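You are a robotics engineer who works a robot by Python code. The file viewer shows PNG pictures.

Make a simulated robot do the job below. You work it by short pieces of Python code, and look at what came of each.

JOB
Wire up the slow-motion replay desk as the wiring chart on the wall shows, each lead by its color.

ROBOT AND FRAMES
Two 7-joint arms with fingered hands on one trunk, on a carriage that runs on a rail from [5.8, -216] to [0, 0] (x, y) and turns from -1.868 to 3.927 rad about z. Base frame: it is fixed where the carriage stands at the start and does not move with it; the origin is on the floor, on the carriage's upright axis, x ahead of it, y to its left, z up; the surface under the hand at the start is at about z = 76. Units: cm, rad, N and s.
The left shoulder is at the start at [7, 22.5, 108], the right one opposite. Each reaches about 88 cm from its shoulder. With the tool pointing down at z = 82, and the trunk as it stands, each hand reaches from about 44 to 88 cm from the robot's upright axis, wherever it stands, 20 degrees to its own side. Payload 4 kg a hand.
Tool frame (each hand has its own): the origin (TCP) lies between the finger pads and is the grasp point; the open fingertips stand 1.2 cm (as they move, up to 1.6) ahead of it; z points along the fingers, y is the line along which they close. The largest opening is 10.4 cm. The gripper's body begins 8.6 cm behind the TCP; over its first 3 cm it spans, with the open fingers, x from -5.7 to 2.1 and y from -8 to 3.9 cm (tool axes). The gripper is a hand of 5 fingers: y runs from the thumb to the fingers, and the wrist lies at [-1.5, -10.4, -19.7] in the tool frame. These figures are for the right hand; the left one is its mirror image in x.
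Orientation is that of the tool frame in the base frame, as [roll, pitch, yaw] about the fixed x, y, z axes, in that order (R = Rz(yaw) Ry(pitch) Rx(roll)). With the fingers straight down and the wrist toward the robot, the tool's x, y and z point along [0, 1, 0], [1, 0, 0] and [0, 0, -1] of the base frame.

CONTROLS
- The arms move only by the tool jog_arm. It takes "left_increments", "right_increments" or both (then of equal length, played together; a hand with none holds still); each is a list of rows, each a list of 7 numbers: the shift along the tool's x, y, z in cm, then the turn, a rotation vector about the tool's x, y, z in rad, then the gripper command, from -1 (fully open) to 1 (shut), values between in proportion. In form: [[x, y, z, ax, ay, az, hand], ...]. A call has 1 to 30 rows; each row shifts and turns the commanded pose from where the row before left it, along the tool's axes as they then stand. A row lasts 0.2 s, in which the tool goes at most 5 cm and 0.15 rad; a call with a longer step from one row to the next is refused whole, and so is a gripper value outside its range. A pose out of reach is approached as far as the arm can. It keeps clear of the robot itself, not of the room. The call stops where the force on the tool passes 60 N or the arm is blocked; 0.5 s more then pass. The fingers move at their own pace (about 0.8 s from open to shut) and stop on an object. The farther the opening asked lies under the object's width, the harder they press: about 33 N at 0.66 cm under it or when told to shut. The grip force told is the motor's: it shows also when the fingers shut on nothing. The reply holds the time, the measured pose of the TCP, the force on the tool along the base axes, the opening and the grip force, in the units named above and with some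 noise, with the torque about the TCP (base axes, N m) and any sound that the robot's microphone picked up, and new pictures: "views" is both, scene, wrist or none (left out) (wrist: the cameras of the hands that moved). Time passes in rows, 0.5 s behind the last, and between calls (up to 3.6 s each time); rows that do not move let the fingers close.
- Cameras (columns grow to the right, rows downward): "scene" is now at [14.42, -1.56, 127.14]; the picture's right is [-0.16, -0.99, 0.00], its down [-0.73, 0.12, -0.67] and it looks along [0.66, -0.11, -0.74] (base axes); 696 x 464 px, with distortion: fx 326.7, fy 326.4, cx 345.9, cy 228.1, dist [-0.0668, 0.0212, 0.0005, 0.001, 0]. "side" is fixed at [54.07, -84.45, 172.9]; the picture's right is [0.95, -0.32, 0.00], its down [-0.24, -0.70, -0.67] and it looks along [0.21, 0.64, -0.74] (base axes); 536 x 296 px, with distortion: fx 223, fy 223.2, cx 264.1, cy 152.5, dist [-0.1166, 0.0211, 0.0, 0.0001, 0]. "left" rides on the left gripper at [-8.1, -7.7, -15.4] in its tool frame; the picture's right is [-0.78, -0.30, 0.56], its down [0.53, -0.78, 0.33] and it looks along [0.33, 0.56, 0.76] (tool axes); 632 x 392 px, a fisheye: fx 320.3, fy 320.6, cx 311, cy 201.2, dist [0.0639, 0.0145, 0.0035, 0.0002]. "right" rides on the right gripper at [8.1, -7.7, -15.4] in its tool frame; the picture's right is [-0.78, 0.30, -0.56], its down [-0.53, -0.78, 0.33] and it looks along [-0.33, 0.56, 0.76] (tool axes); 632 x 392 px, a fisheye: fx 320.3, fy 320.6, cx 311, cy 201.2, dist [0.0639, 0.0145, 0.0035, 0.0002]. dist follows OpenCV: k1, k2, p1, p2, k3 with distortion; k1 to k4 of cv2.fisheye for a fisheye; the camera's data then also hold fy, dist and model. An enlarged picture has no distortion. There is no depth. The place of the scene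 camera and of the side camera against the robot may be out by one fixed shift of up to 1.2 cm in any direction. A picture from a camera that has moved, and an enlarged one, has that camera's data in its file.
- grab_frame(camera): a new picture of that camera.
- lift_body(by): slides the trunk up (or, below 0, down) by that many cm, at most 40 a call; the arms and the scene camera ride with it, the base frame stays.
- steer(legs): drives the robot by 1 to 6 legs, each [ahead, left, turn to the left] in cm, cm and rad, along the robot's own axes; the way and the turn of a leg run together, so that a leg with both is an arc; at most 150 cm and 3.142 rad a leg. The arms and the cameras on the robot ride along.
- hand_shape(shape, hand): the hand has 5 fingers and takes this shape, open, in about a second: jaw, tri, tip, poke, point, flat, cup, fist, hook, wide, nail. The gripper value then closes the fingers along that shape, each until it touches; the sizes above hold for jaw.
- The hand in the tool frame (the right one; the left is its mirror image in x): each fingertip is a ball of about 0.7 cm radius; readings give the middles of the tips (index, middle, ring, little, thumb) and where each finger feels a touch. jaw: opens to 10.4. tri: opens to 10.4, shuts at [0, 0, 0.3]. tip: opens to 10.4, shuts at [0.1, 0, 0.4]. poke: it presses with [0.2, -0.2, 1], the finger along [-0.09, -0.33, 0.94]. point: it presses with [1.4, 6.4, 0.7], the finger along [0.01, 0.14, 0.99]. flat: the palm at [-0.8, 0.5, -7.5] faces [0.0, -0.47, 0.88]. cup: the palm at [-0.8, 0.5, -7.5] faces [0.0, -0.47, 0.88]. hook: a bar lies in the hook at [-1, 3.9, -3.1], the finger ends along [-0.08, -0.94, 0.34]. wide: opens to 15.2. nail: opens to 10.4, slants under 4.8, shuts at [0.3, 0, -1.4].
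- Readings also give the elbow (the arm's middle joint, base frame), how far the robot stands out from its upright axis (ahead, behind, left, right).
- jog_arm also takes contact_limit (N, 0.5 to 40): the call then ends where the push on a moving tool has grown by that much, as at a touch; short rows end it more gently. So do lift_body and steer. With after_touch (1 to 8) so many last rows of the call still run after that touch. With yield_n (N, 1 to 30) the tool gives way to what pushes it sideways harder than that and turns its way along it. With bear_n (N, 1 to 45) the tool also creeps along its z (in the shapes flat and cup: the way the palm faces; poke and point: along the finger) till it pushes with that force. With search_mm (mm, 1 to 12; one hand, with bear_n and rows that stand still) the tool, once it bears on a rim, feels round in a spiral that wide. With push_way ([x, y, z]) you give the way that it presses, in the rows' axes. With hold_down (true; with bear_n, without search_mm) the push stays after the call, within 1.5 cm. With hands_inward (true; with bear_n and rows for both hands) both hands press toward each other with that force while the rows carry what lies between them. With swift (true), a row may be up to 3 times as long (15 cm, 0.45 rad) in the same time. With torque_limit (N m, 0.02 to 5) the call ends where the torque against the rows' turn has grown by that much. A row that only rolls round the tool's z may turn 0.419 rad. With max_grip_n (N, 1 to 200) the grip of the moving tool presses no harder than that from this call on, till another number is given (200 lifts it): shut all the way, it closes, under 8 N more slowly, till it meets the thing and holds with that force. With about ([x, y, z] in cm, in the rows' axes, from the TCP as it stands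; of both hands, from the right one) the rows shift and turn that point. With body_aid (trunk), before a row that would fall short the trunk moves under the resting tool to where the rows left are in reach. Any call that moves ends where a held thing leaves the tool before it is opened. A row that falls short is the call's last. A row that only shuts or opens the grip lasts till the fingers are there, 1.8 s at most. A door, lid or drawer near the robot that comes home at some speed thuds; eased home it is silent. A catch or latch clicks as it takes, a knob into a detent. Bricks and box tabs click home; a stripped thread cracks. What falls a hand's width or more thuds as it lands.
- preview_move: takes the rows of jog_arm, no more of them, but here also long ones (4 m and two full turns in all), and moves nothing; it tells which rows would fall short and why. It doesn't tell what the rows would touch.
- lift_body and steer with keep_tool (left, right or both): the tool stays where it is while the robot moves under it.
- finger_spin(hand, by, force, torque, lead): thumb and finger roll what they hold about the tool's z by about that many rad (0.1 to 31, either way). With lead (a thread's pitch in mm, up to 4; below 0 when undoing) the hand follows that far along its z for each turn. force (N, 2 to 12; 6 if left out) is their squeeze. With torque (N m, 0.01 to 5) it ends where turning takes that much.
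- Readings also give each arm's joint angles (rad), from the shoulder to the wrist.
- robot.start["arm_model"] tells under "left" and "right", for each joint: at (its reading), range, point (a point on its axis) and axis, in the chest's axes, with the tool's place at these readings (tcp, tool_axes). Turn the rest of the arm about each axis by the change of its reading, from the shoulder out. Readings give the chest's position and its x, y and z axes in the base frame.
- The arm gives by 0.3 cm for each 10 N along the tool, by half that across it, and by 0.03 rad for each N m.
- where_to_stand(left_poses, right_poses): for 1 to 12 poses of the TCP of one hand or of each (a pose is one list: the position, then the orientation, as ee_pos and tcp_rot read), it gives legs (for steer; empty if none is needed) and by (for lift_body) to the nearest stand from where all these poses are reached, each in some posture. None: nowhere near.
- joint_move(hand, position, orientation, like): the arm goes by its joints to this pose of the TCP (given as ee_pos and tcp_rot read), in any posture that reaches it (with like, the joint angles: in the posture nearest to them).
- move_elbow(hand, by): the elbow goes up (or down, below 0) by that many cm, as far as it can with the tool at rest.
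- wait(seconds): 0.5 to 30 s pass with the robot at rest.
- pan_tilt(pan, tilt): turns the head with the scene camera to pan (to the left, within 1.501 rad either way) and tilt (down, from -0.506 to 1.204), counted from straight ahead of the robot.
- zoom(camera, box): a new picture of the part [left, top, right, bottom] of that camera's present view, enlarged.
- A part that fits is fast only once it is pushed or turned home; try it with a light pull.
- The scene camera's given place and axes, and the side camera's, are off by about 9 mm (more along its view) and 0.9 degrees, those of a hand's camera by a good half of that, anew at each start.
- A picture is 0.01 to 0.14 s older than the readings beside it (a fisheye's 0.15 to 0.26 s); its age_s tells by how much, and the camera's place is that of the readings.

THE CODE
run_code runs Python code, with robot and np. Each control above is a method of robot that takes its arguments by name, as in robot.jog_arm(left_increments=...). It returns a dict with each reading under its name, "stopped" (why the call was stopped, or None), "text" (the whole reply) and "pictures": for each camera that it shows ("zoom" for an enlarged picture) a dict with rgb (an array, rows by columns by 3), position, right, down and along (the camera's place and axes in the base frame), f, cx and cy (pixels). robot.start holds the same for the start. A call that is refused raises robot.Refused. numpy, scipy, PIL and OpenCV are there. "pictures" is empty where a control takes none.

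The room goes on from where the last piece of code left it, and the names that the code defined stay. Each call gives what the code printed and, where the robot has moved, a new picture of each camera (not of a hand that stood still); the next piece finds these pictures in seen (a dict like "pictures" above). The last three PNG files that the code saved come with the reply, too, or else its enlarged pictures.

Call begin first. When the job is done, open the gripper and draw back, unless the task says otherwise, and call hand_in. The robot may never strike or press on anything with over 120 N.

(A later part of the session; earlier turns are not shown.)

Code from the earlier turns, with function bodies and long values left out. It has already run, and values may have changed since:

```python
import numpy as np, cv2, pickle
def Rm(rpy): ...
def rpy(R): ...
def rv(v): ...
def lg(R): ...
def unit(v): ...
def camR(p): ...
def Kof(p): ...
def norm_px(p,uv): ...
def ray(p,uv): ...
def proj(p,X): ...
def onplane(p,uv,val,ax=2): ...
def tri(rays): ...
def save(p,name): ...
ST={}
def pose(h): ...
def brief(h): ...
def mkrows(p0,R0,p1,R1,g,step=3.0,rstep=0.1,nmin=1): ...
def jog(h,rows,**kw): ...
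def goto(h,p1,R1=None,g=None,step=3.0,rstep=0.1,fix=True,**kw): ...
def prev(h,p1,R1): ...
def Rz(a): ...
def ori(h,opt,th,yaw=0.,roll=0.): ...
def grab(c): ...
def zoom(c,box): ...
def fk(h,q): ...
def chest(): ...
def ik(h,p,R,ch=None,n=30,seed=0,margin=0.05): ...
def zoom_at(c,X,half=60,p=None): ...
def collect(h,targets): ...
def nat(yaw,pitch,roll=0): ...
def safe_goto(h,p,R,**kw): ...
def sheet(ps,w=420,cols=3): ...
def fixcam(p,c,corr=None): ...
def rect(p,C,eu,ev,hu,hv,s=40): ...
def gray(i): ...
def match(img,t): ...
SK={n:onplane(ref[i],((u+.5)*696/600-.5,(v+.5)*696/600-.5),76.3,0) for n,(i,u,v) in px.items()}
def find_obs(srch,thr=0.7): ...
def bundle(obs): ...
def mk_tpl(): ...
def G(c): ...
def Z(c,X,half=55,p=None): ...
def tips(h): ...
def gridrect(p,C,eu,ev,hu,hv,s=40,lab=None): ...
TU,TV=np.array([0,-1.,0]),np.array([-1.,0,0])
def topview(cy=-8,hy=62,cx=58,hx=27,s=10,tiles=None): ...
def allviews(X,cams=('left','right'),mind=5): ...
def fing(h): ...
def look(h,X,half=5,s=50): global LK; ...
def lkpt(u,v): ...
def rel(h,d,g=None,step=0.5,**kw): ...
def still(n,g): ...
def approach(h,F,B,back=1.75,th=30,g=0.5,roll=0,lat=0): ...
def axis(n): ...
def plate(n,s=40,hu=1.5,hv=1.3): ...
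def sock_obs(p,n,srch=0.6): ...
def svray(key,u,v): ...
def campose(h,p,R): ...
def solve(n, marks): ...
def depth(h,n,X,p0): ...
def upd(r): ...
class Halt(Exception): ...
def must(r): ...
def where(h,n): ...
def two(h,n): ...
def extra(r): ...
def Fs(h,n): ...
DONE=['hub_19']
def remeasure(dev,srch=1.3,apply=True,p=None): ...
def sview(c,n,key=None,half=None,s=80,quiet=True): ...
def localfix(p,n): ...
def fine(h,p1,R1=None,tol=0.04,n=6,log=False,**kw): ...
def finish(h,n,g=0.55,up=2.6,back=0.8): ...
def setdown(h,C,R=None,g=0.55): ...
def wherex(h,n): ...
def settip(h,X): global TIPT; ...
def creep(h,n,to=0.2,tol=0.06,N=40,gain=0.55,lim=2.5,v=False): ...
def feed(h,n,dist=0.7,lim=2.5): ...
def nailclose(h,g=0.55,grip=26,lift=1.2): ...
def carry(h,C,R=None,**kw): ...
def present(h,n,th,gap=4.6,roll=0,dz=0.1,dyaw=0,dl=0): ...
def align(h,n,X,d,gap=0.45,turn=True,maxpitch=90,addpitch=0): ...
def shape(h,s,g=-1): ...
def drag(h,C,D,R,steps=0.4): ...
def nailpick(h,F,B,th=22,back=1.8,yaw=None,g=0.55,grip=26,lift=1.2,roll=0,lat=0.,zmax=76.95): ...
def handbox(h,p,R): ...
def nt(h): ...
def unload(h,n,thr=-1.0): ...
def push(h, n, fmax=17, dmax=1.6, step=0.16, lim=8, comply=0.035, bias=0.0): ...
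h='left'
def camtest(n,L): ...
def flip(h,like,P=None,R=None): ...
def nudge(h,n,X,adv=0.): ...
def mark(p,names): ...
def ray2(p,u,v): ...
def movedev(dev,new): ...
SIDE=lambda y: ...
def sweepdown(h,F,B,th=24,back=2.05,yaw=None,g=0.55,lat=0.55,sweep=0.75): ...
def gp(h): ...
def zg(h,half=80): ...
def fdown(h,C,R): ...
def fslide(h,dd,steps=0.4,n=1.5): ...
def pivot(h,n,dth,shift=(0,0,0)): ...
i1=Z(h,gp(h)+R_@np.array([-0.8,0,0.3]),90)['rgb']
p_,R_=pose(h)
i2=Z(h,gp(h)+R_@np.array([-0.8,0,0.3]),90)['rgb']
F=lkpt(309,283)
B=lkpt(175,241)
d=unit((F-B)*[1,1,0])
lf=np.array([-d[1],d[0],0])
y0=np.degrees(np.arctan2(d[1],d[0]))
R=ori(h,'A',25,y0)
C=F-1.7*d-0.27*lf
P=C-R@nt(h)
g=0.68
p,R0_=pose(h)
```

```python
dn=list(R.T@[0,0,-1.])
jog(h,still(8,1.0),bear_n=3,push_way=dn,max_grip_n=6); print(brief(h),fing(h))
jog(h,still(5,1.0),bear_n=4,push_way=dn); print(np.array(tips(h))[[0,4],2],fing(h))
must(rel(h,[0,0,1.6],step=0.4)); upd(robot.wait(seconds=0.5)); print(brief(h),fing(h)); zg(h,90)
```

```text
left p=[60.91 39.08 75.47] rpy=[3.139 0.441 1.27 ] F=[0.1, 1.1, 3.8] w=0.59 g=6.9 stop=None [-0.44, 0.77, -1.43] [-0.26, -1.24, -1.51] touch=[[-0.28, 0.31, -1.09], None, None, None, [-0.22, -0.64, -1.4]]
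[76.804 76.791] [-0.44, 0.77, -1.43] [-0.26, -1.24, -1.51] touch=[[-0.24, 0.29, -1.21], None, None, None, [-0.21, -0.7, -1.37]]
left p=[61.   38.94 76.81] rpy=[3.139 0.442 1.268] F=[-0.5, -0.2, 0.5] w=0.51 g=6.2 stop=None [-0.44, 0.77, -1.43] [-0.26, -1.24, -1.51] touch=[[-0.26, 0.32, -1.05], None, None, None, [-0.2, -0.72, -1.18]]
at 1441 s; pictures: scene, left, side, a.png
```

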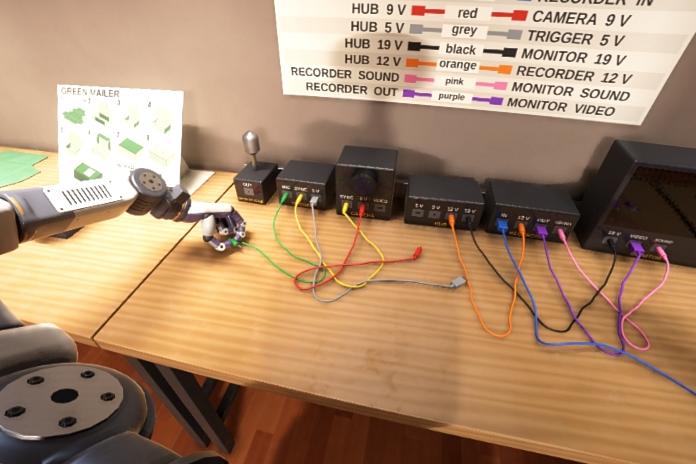

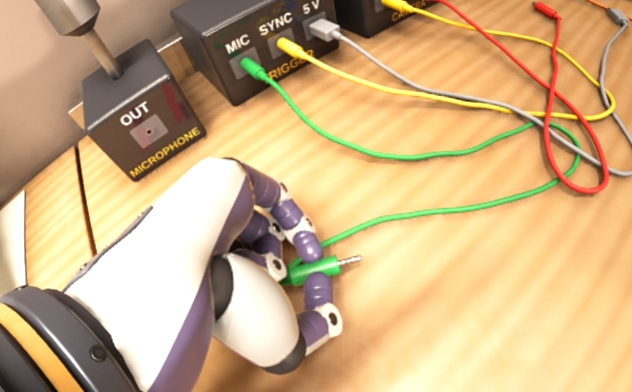

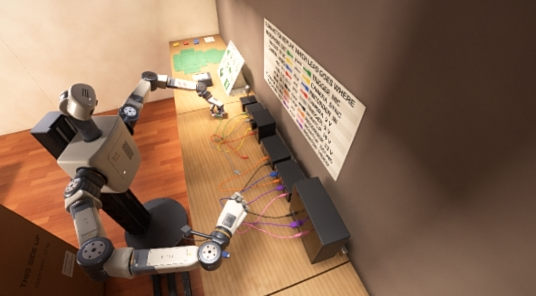

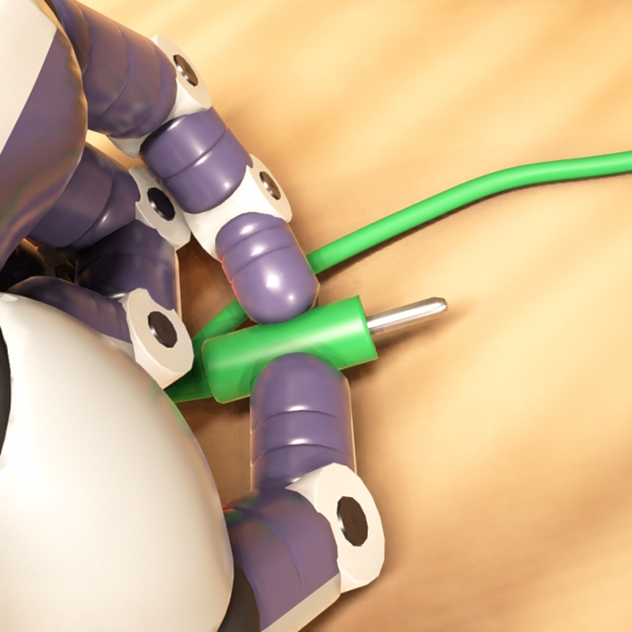

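```python
must(jog(h,still(4,1.0),max_grip_n=26)); carry(h,[61,38.5,83]); print(brief(h),fing(h))
def turnto(h,C,R):
    t=prev(h,np.array(C,float)-R@nt(h),R)['text']
    if not t.startswith('every row'): raise Halt(t.split('\n')[0])
    carry(h,C,R)
turnto(h,[62,39.5,83],ori(h,'A',25,-60)); print(ST['left_joint angles'],ST['left_elbow'])
turnto(h,[65,42,82.5],ori(h,'A',25,-5)); print(ST['left_joint angles'],ST['left_elbow'],brief(h),fing(h))
upd(robot.wait(seconds=0.5)); zg(h,90)
```

```text
left p=[60.79 38.11 81.54] rpy=[3.139 0.439 1.27 ] F=[0.0, 1.2, 0.4] w=0.27 g=11.3 stop=None [-0.84, 0.72, -1.27] [-0.24, -1.24, -1.42] touch=[[-0.81, 0.31, -1.01], None, None, None, [-0.6, -0.84, -0.76]]
[0.616, 1.847, -1.002, 1.883, 1.098, -0.513, 1.487] [20.2, 51.77, 111.82]
[0.74, 1.454, -0.869, 1.817, 0.691, -1.539, 2.325] [28.4, 49.86, 101.5] left p=[65.42 41.86 80.84] rpy=[3.131 0.428 3.046] F=[-0.2, 0.6, -0.3] w=0.27 g=12.0 stop=None [-0.36, 0.73, -1.28] [-0.21, -1.23, -1.46] touch=[[-0.13, 0.32, -0.88], None, None, None, [-0.23, -0.77, -1.03]]
at 1452 s; pictures: scene, left, side, a.png
```

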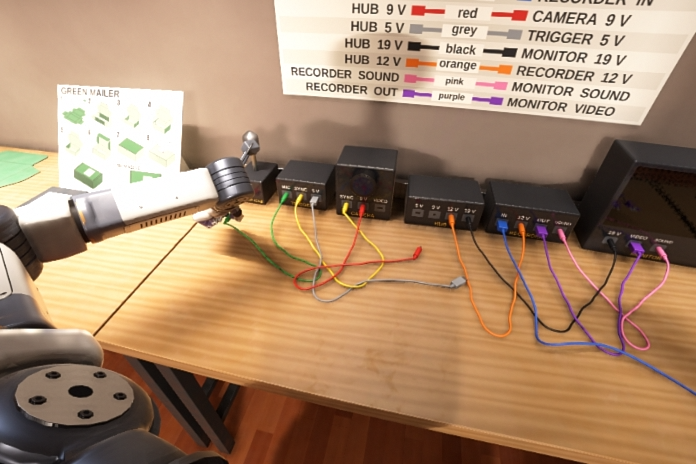

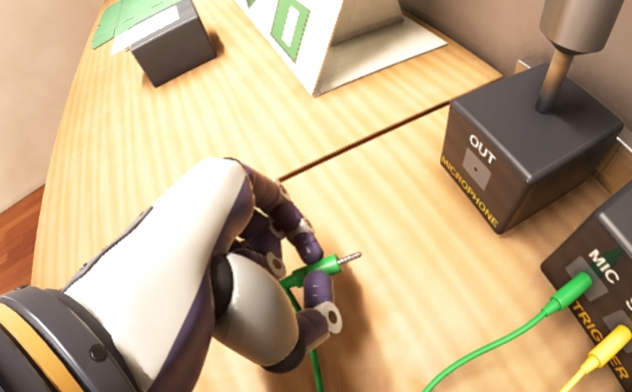

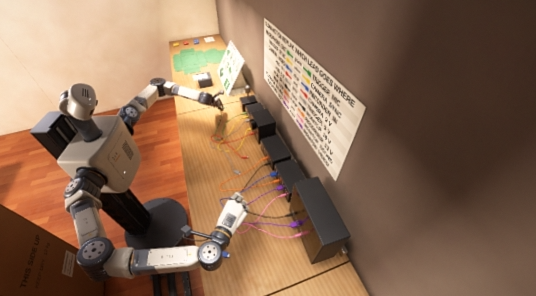

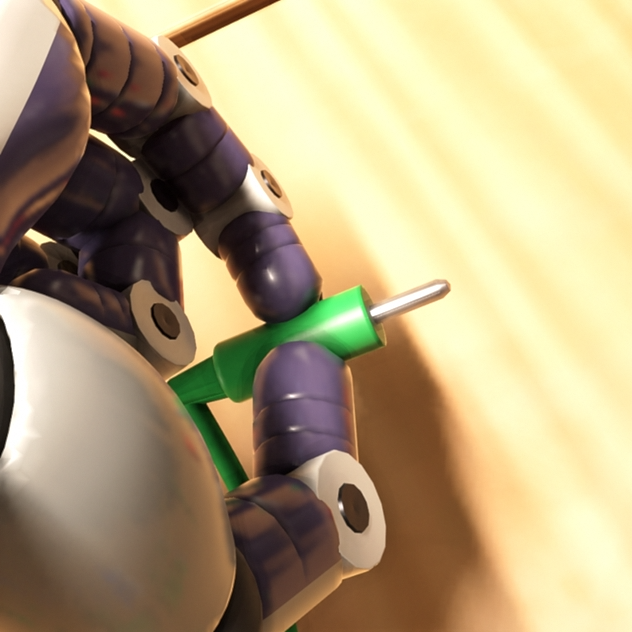

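```python
R=ori(h,'A',26,-5); P=np.array([68,43,78.2])-R@nt(h); must(goto(h,P,R,step=1.0,rstep=0.05,fix=False))
rel(h,[0,0,-1.0],step=0.15,contact_limit=2.5); print(np.array(tips(h))[[0,4],2])
jog(h,still(3,0.6)); rel(h,[-0.2,0,0]); rel(h,[0,0,-0.9],step=0.12,contact_limit=2.5)
jog(h,still(3,0.6),bear_n=3,push_way=list(R.T@[0,0,-1.])); print(np.array(tips(h))[[0,4],2],fing(h)); zg(h,90)
X=np.array([78.5,43.5,76.2]); a_=Z(h,[80,43.5,79],90); save(gridrect(a_,X,TU,TV,6,6,45),'b.png')
```

```text
[77.202 77.134]
[76.788 76.921] [-0.14, 1.8, -1.41] [-0.31, -1.83, -1.48] touch=[[0.31, 2.12, -0.76], None, None, None, [0.22, -2.04, -0.9]]
at 1460 s; pictures: scene, left, side, a.png, b.png
```

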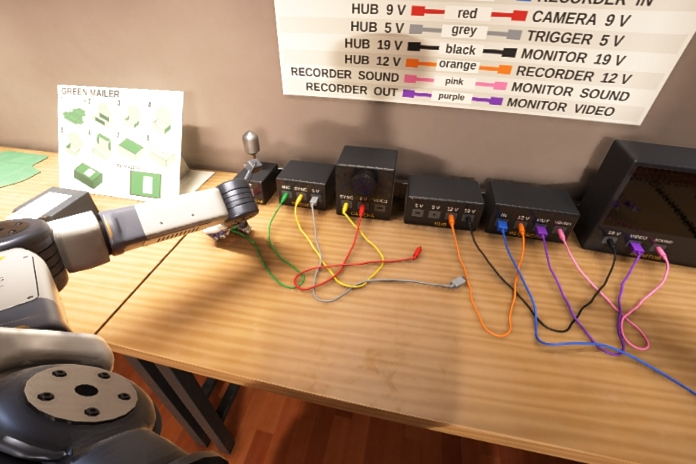

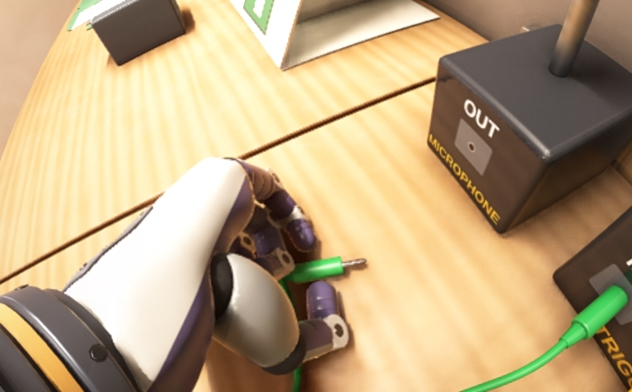

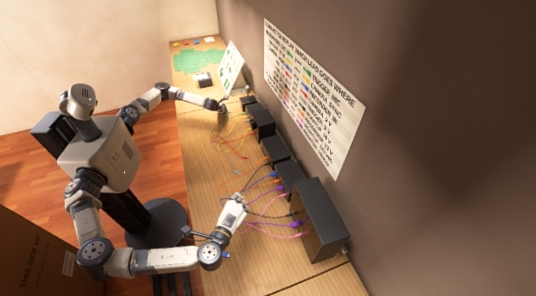

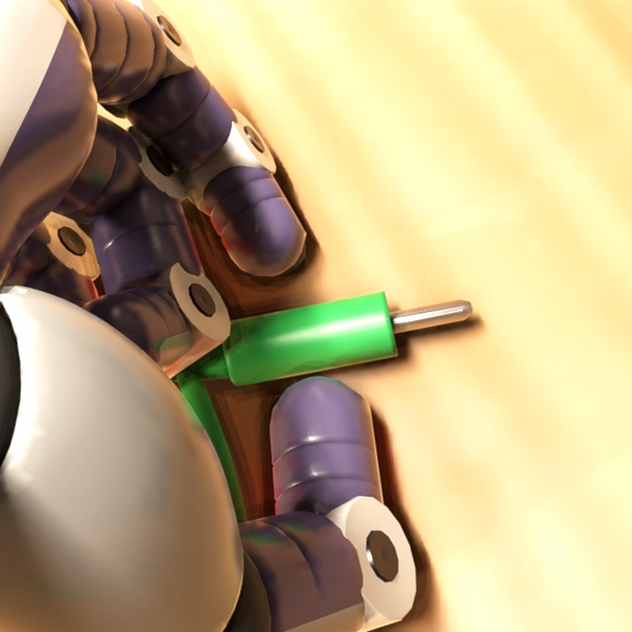

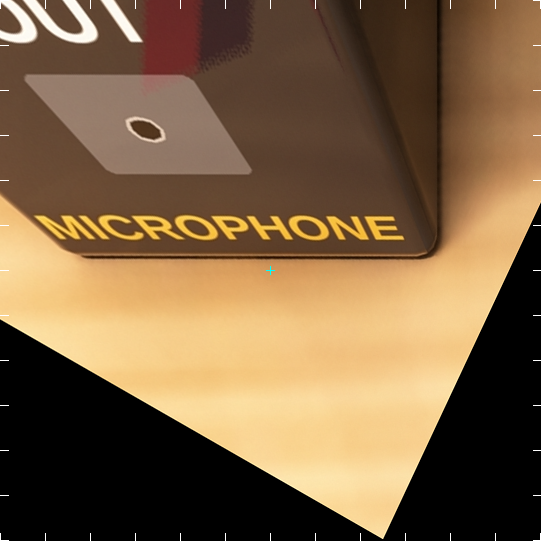

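```python
n='mic_out'
nailclose(h,g=0.6)
turnto(h,[71,43.7,81],ori(h,'A',27,0))
present(h,n,27,gap=4.8,dz=0.45); print(ST['left_joint angles'])
print(safe_goto('right',[62,-20,99],nat(58,50,20),step=2.5,fix=False)); print(SIDE(-1))
upd(robot.wait(seconds=0.5)); two(h,n)
```

```text
left p=[68.19 43.   75.33] rpy=[-3.141  0.459  3.056] F=[0.1, -0.1, 2.7] w=0.59 g=6.3 stop=None [-0.35, 0.81, -1.4] [-0.26, -1.36, -1.55] touch=[[-0.24, 0.4, -1.17], None, None, None, [-0.42, -0.83, -1.12]]
left p=[68.09 43.09 76.28] rpy=[-3.141  0.459  3.057] F=[-0.5, 0.0, -0.9] w=0.31 g=12.0 stop=None [-0.56, 0.84, -1.3] [-0.33, -1.31, -1.41] touch=[[-0.5, 0.32, -0.93], None, None, None, [-0.6, -0.8, -0.89]]
left p=[74.26 43.91 79.  ] rpy=[3.139 0.473 3.139] F=[-0.3, 0.3, -0.2] w=0.3 g=11.5 stop=None [-0.52, 0.76, -1.3] [-0.31, -1.22, -1.53] touch=[[-0.46, 0.23, -0.91], None, None, None, [-0.57, -0.74, -0.96]]
[0.852, 1.183, -0.841, 1.407, 0.538, -1.501, 2.196]
True
True
at 1473 s; pictures: scene, right, left, side, a.png
```

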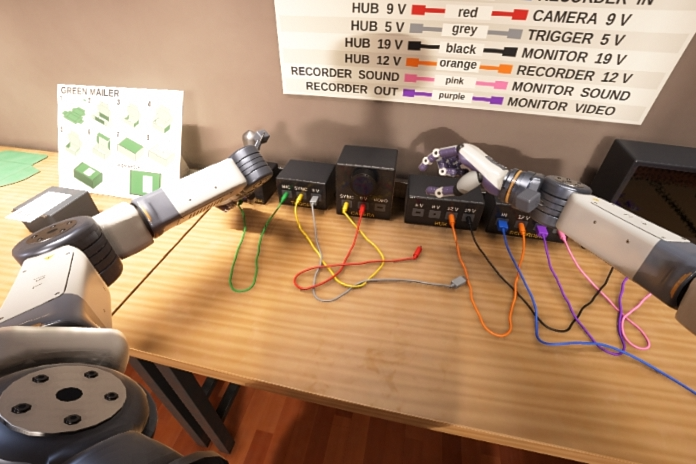

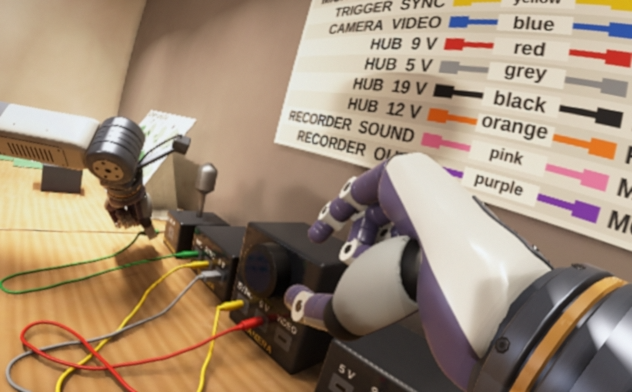

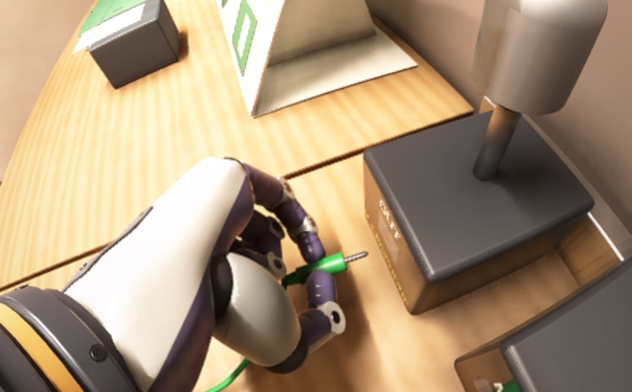

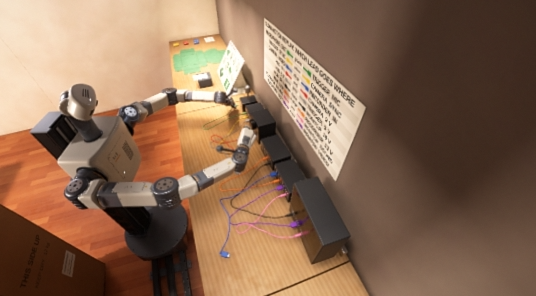

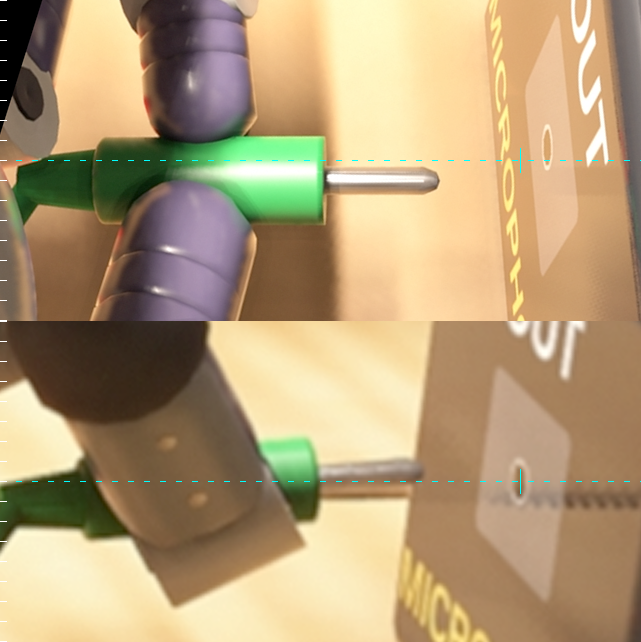

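```python
X,d=solve(n,{'left':((547,148),(440,181),(96,180)),'right':((520,160),(425,152),(3,182))})
align(h,n,X,d,gap=0.55); upd(robot.wait(seconds=0.5)); two(h,n)
```

```text
tip along -1.40 left -0.57 up 0.32 | yaw -2.4 pitch 5.3 res [0.01 0.01]
[-0.63 -0.16 -0.11] left p=[74.73 44.21 78.87] rpy=[ 3.133  0.377 -3.106] F=[-0.5, 1.3, 0.4] w=0.3 g=11.6 stop=None
at 1475 s; pictures: scene, left, side, a.png
```

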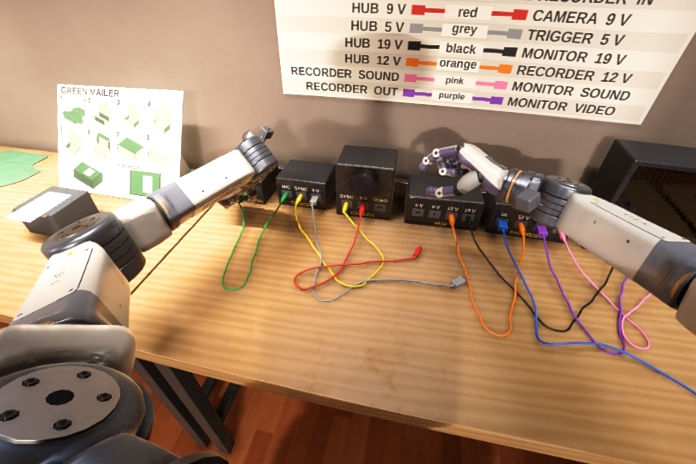

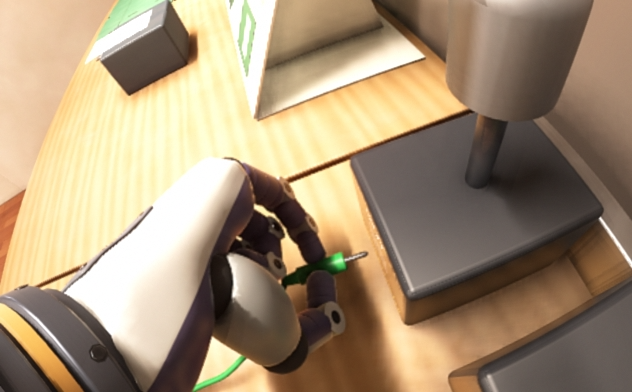

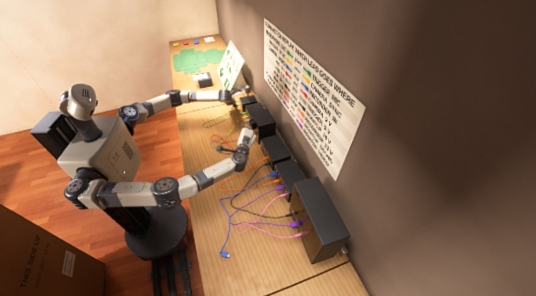

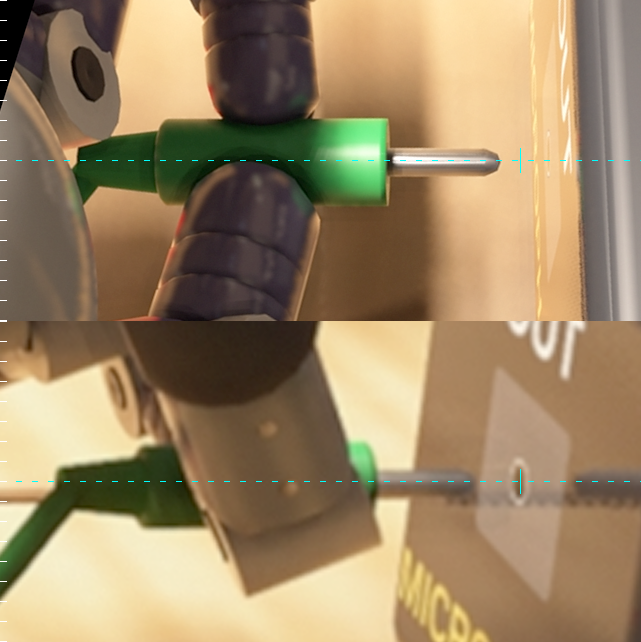

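```python
print(ST['left_elbow'])
X,d=solve(n,{'left':((549,153),(501,162),(158,162)),'right':((519,160),(474,163),(62,165))})
nudge(h,n,X,0.25); feed(h,n,0.85); upd(robot.wait(seconds=0.5)); two(h,n); print(ST['left_elbow'])
```

```text
[35.98, 43.4, 95.93]
tip along -0.60 left -0.12 up 0.01 | yaw -0.2 pitch 0.4 res [0. 0.]
feed [0.53 0.06 0.09] [ 0.4 -3.4 -0.3] 0.29 18.0 stopped in row 13 (left hand): the force on the tool changed by as much as was asked; the 
[36.62, 42.4, 95.7]
at 1479 s; pictures: scene, left, side, a.png
```

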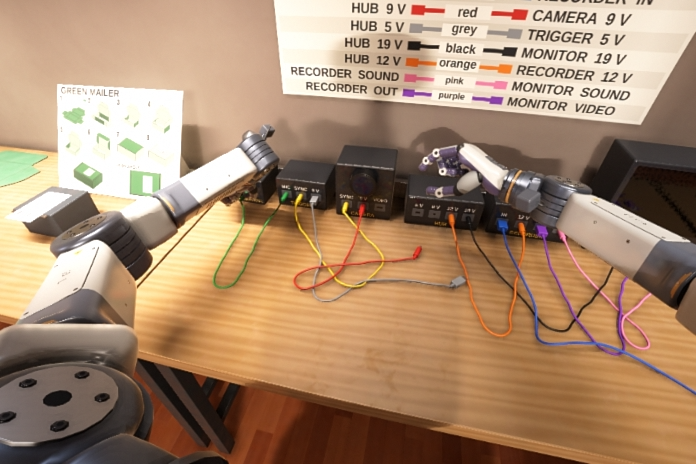

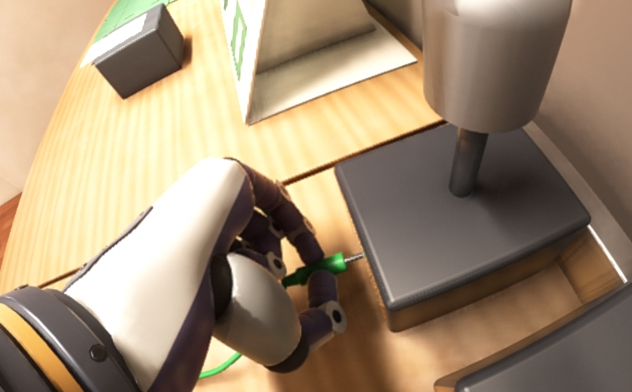

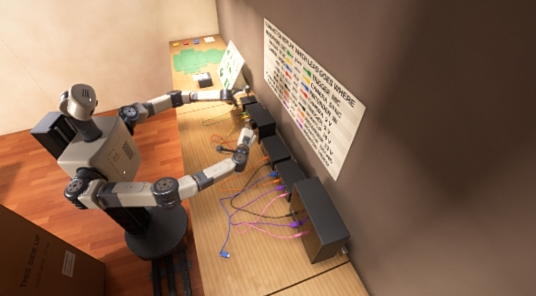

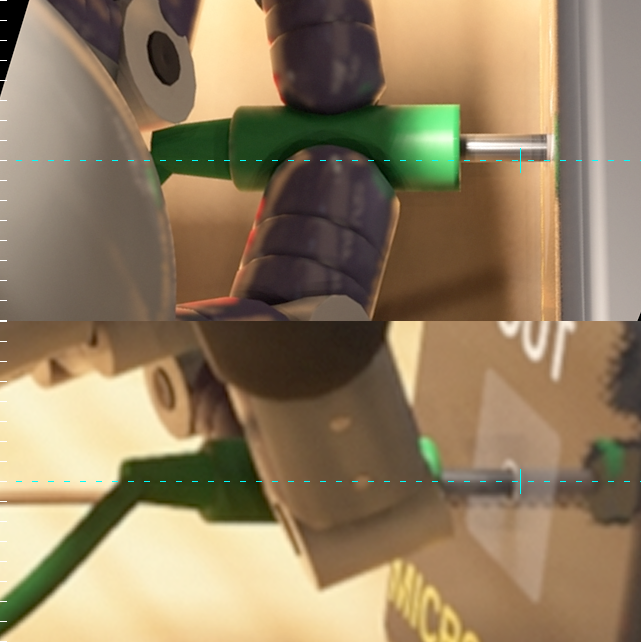

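```python
settip(h,SK[n]+axis(n)[0]*0.33)
ok=push(h,n,fmax=15,dmax=1.7); print(ok,fing(h)); upd(robot.wait(seconds=0.5)); two(h,n)
```

```text
[ 0.37  0.03 -0.02] [-1.8 -3.6 -0.6] 0.21 25.8 -0.44 
   [ 0.47 -0.03 -0.03] [-2.8 -1.4 -0.4] 0.15 25.8 -0.44 
   [ 0.68 -0.13 -0.02] [-3.2 -0.9  1.2] 0.15 26.5 -0.44 
   [ 0.69 -0.15  0.05] [-3.2 -0.1 -1. ] 0.15 25.9 -0.44 
   [ 0.97 -0.19  0.09] [-5.5 -1.   0.3] 0.13 26.0 -0.34 
   [ 0.93 -0.06  0.01] [-7.  -0.8 -0.7] 0.1 26.0 -0.22 
   [1.22 0.05 0.01] [-8.9 -0.7  0. ] 0.11 26.1 -0.22 
   [ 1.16 -0.09  0.06] [-11.1  -0.7  -0.7] 0.11 26.2 -0.22 
   [1.45 0.06 0.13] [-8.7 -1.2 -0.9] 0.11 25.9 -0.22 
   [1.61 0.06 0.02] [-9.7 -1.1  0.2] 0.14 26.0 -0.22 
   [ 1.74  0.13 -0.1 ] [-9.5 -0.3  1.9] 0.14 26.0 -0.22 heard: snap
True [-0.36, 0.67, -1.24] [-0.22, -1.15, -1.53] touch=[[-0.35, 0.31, -1.02], None, None, None, [-0.41, -0.68, -1.1]]
at 1496 s; pictures: scene, left, side, a.png
```

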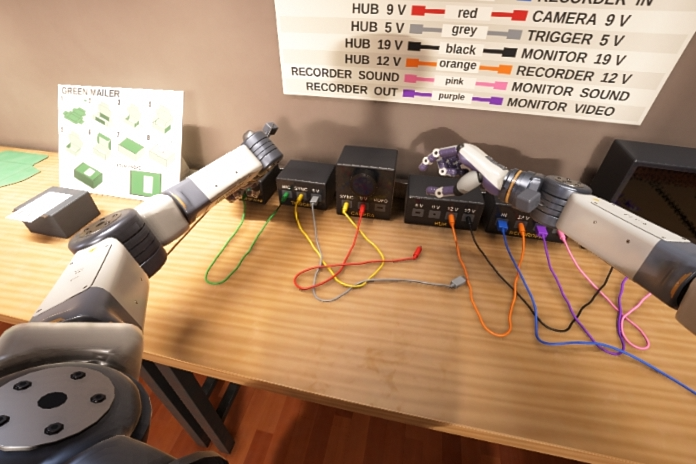

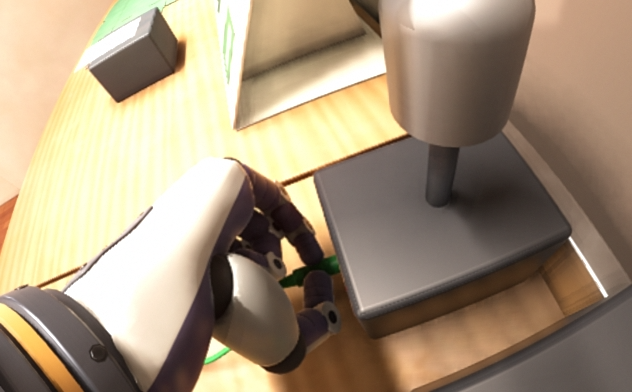

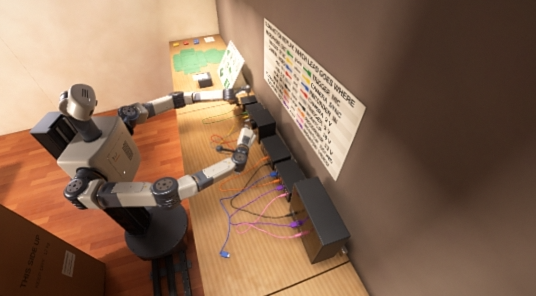

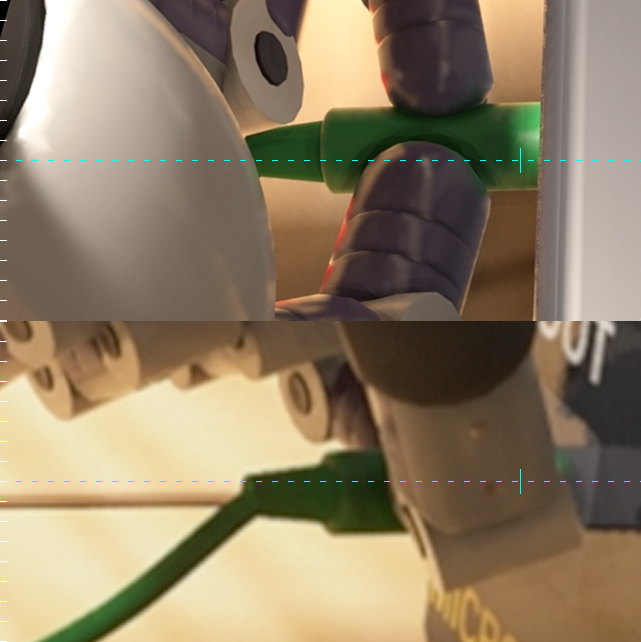

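```python
finish(h,n,g=0.55,back=1.5,up=3.0); print(DONE,len(DONE))
print(safe_goto('right',[50,-35,103],nat(40,45,14),step=2.5,fix=False))
must(rel(h,[-8,0,6],step=1.5))
print(safe_goto(h,[54,36,100],ori(h,'A',24,-50),g=0.55,step=2.5,fix=False))
print(safe_goto(h,[46,26,103],nat(-30,40,-10),g=0.55,step=2.5,fix=False))
print(brief(h),ST['left_joint angles'],ST['left_elbow']); print(brief('right'),ST['right_joint angles'],ST['right_elbow'])
print({k:v for k,v in ST.items() if 'stands' in k or 'base' in k or 'head' in k})
```

```text
pull test [ 1.6  -0.03 -0.01] [2.2 0.6 0.7] 
left p=[77.07 44.29 78.83] rpy=[ 3.132  0.379 -3.106] F=[0.1, -0.1, 0.3] w=2.34 g=0.1 stop=None
['hub_19', 'mon_19', 'rec_snd', 'mon_snd', 'hub_12', 'rec_12', 'rec_out', 'mon_vid', 'rec_in', 'trg_mic', 'trg_sync', 'cam_sync', 'trg_5', 'cam_9', 'mic_out'] 15
True
True
True
left p=[ 45.98  25.85 103.11] rpy=[2.444 0.173 1.051] F=[0.2, 0.3, -0.5] w=2.4 g=0.0 stop=None [1.665, 2.316, -1.323, 2.459, 1.963, -0.482, -0.005] [0.83, 50.74, 102.81]
right p=[ 50.08 -35.04 102.93] rpy=[ 2.359 -0.248  2.273] F=[0.6, -0.1, 0.6] w=3.51 g=0.1 stop=None [2.112, 1.124, -2.135, 1.738, 0.115, 0.504, 1.855] [4.25, -56.5, 111.88]
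{'robot x, y, heading': [0.09, -0.41, -0.313], 'stands out': [90.8, 22.8, 55.8, 228.8], 'head pan, tilt': [0.552, 0.698]}
at 1517 s; pictures: scene, right, left, side
```

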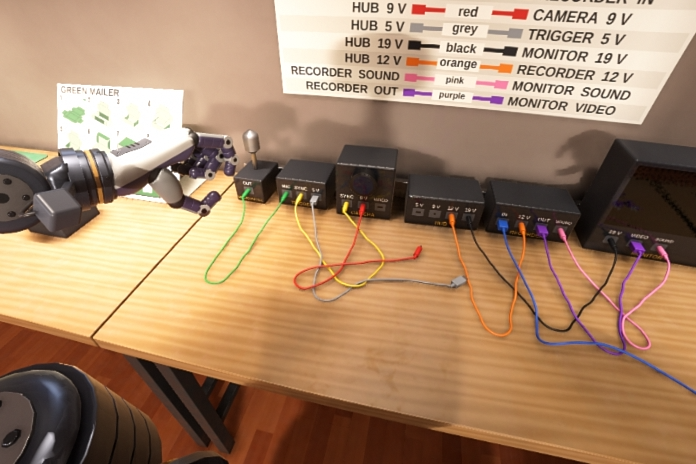

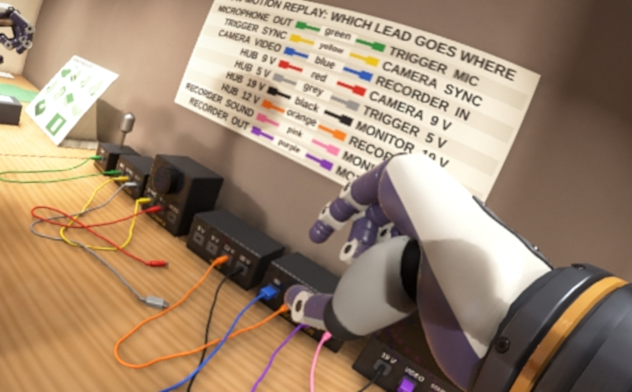

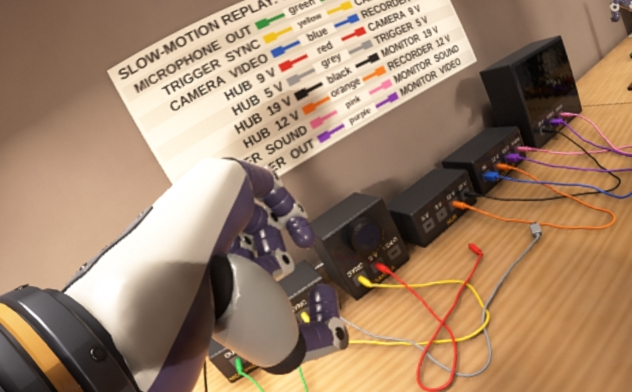

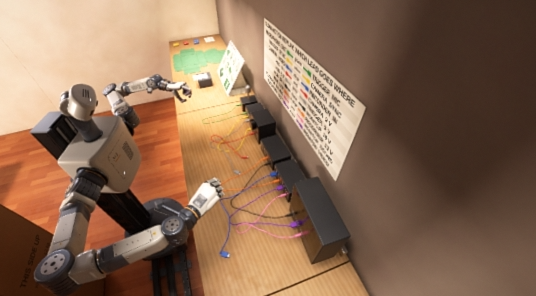

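```python
h='right'
Rw=ori('right','A',24,40)
out=ik('right',np.array([50,-30,102.]),Rw,n=50)
for o in sorted([(np.round(o[0],2).tolist(),np.round(o[1],0).tolist()) for o in out if o[0][4]<0 and o[0][5]>0],key=lambda o:o[1][2])[::2]: print(o)
```

```text
([1.4, 0.61, -0.87, 1.98, -2.25, 1.92, -1.46], [21.0, -50.0, 101.0])
([1.69, 0.74, -1.23, 1.98, -2.05, 1.69, -1.31], [18.0, -52.0, 108.0])
([-0.86, 2.41, 1.19, 1.98, -1.79, 1.25, -1.15], [13.0, -50.0, 121.0])
([-0.65, 2.51, 0.92, 1.98, -1.68, 1.06, -1.12], [11.0, -47.0, 126.0])
at 1517 s; pictures: none, as the robot has not moved
```

```python
flip('right',[1.9,0.8,-1.6,1.98,-1.85,1.45,-1.2],P=[50,-30,102],R=Rw)
r=upd(robot.steer(legs=[[0,0,0.72]])); print(r['stopped'],ST['robot x, y, heading'],extra(r))
r=upd(robot.pan_tilt(pan=-0.42,tilt=0.7)); print(brief('right'),brief('left'))
```

```text
None [1.953, 0.771, -1.559, 1.979, -1.927, 1.494, -1.232] [15.92, -52.2, 114.29] right p=[ 50.14 -29.94 102.15] rpy=[ 3.141 -0.417  0.702] F=[-0.7, -0.6, -0.3] w=3.52 g=0.0 stop=None
None [-0.06, 0.3, 0.418] 
right p=[ 57.32  10.79 102.05] rpy=[-3.141 -0.42   1.425] F=[0.1, 0.1, 0.2] w=3.52 g=0.0 stop=None left p=[ 17.15  49.93 103.17] rpy=[2.445 0.174 1.778] F=[-0.4, 0.0, -0.3] w=2.4 g=0.2 stop=None
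at 1525 s; pictures: scene, right, left, side
```

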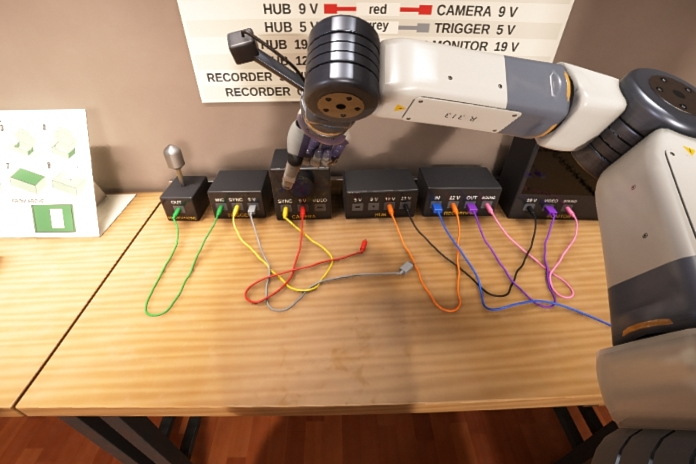

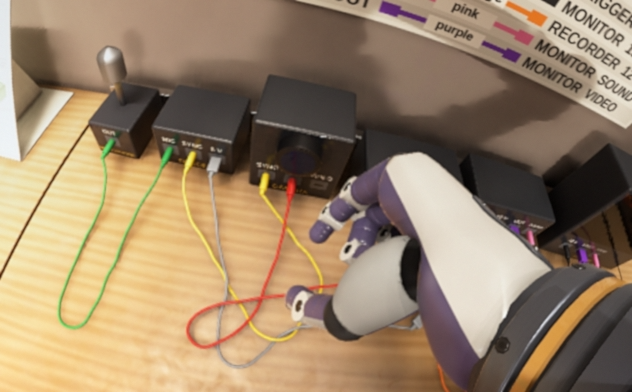

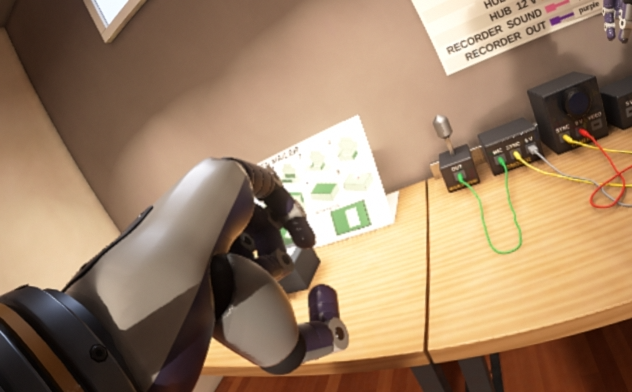

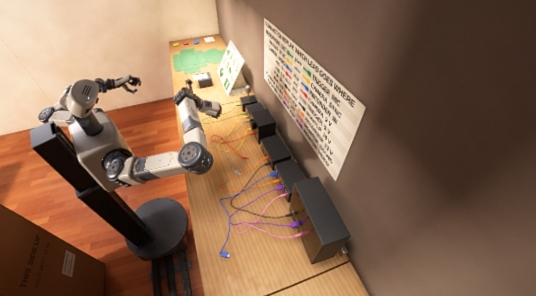

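```python
remeasure('hub',apply=False); remeasure('cam',apply=False)
shape(h,'nail',0.55)
print(safe_goto(h,[60,2,94],ori(h,'A',24,30),g=0.55,step=2.5,fix=False))
print(safe_goto(h,[65.3,-2.5,82.6],ori(h,'A',24,-5),g=0.55,step=2,fix=False)); upd(robot.wait(seconds=0.5))
save(look(h,[69,-3,76.72],5,50),'a.png'); print(ST['right_joint angles'],ST['right_elbow'])
print(safe_goto('left',[45,42,100],nat(-30,45,-15),step=3,fix=False)); print(ST['left_joint angles'],ST['left_elbow'])
```

```text
hub 2 shift [ 0.04 -0.06] turn -0.08
cam 1 shift [-0.01 -0.02] turn 0.0
True
True
[1.84, 0.524, -2.105, 1.581, -1.747, 1.812, 0.045] [48.61, -20.11, 111.72]
True
[1.492, 1.244, -1.424, 1.787, 2.688, -0.483, -0.871] [-3.78, 57.61, 103.76]
at 1535 s; pictures: scene, right, left, side, a.png
```

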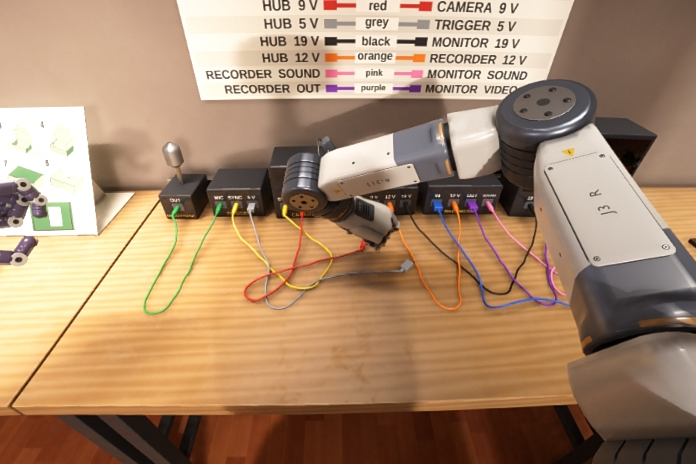

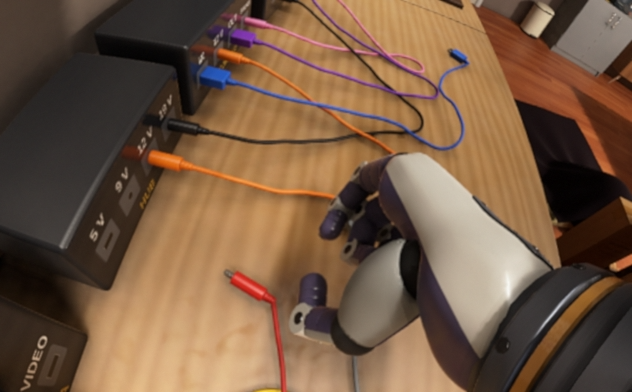

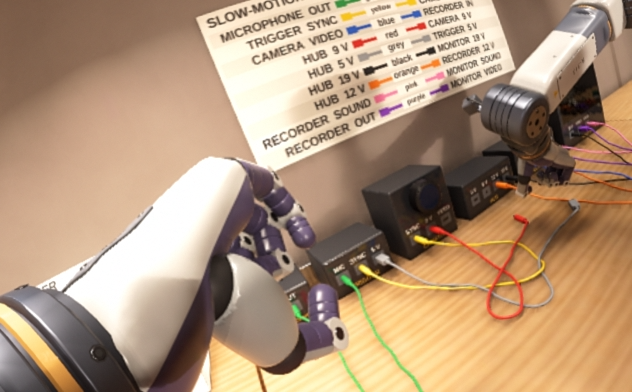

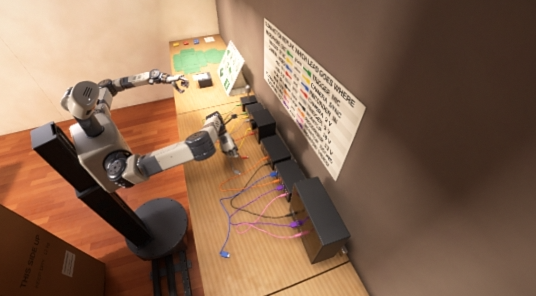

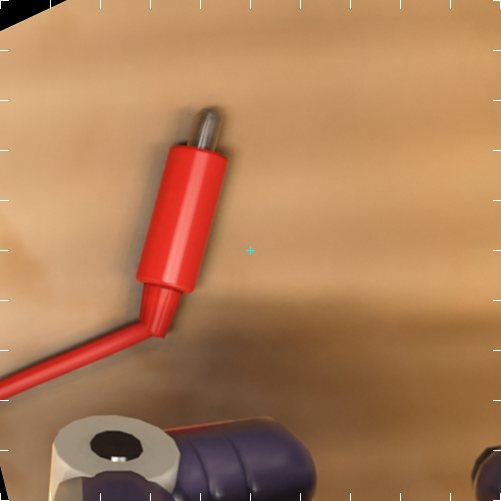

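```python
F=lkpt(198,151); B=lkpt(164,286); print(F,B)
C=nailpick(h,F,B,th=25,back=1.75,g=0.55,lat=0.0); upd(robot.wait(seconds=0.5)); zg(h)
```

```text
[70.98 -1.96 76.72] [68.28 -1.28 76.72]
yaw -14.1 down [76.715 76.818] [None, None, None, None, [-0.21, -2.12, -0.8]]
0.77 [0.34, 0.91, -1.35] [0.27, -1.21, -1.6] touch=[[0.47, 0.48, -1.27], None, None, None, [0.1, -0.91, -1.32]]
right p=[69.73 -1.42 76.28] rpy=[-3.141 -0.434 -0.249] F=[0.0, 0.3, -1.1] w=0.61 g=11.6 stop=None [0.52, 0.93, -1.39] [0.36, -1.17, -1.44] touch=[[0.5, 0.39, -1.12], None, None, None, [0.38, -0.69, -1.17]]
at 1545 s; pictures: scene, right, side, a.png
```

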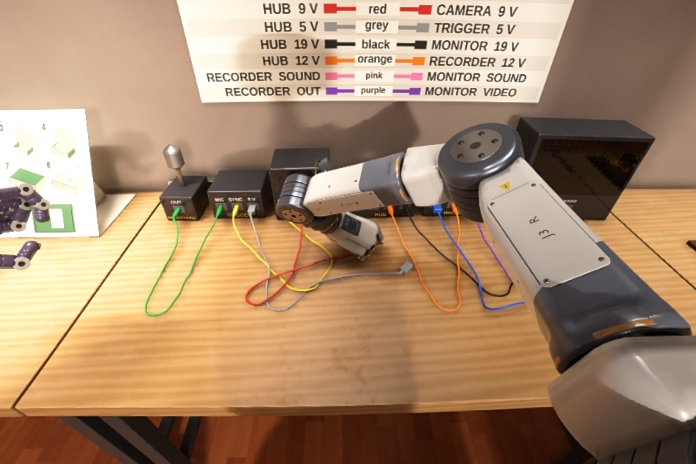

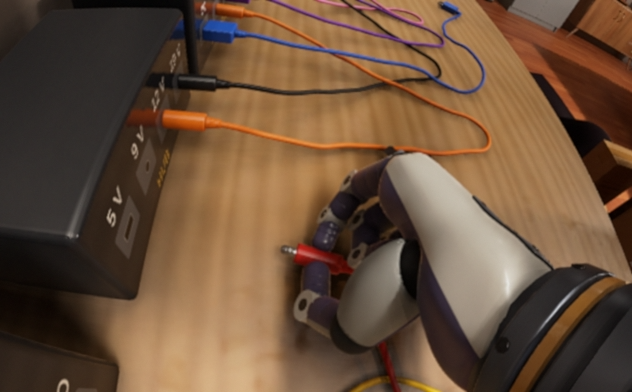

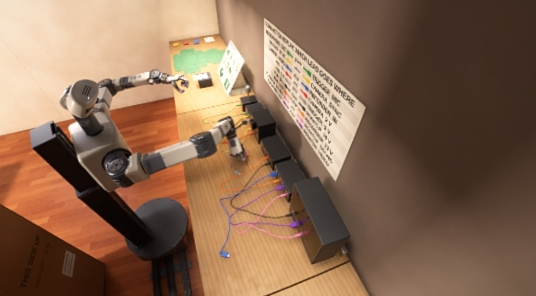

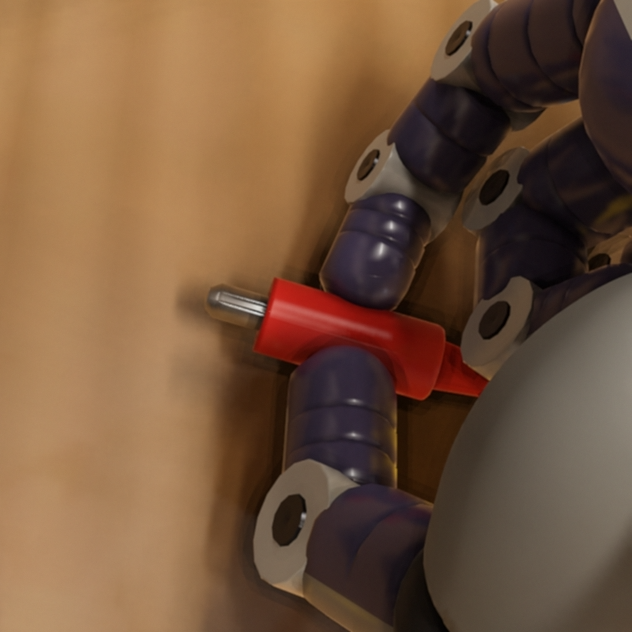

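```python
n='hub_9'
carry(h,[70,-2,80.5]); turnto(h,[73,-4.8,81.5],ori(h,'A',26,3.7,-8))
present(h,n,26,gap=4.3,dz=0.45,roll=-11); print(ST['right_joint angles'])
for P,o in [([65,28.5,93],(-66,45,-28)),([66,29,94],(-60,50,-22)),([64,29,94],(-55,50,-22))]:
    t=prev('left',P,nat(*o))['text'].split('\n')[0]; print(P,o,t[:120])
    if t.startswith('every row'): goto('left',P,nat(*o),step=2.5,fix=False); break
upd(robot.wait(seconds=0.5)); two(h,n)
```

```text
right p=[76.21 -4.85 78.96] rpy=[ 2.932 -0.435  0.163] F=[-0.7, 0.3, 0.0] w=0.6 g=11.3 stop=None [0.52, 0.93, -1.39] [0.39, -1.2, -1.5] touch=[[0.57, 0.38, -1.12], None, None, None, [0.46, -0.7, -1.21]]
[1.728, 0.403, -2.246, 1.18, -1.936, 1.644, -0.319]
[65, 28.5, 93] (-66, 45, -28) left hand would fall short: row 6 (row 6: the arm is stretched; short by 2.0 cm and 0.052 rad; no clear posture reaches 
[66, 29, 94] (-60, 50, -22) every row is in reach
at 1553 s; pictures: scene, right, left, side, a.png
```

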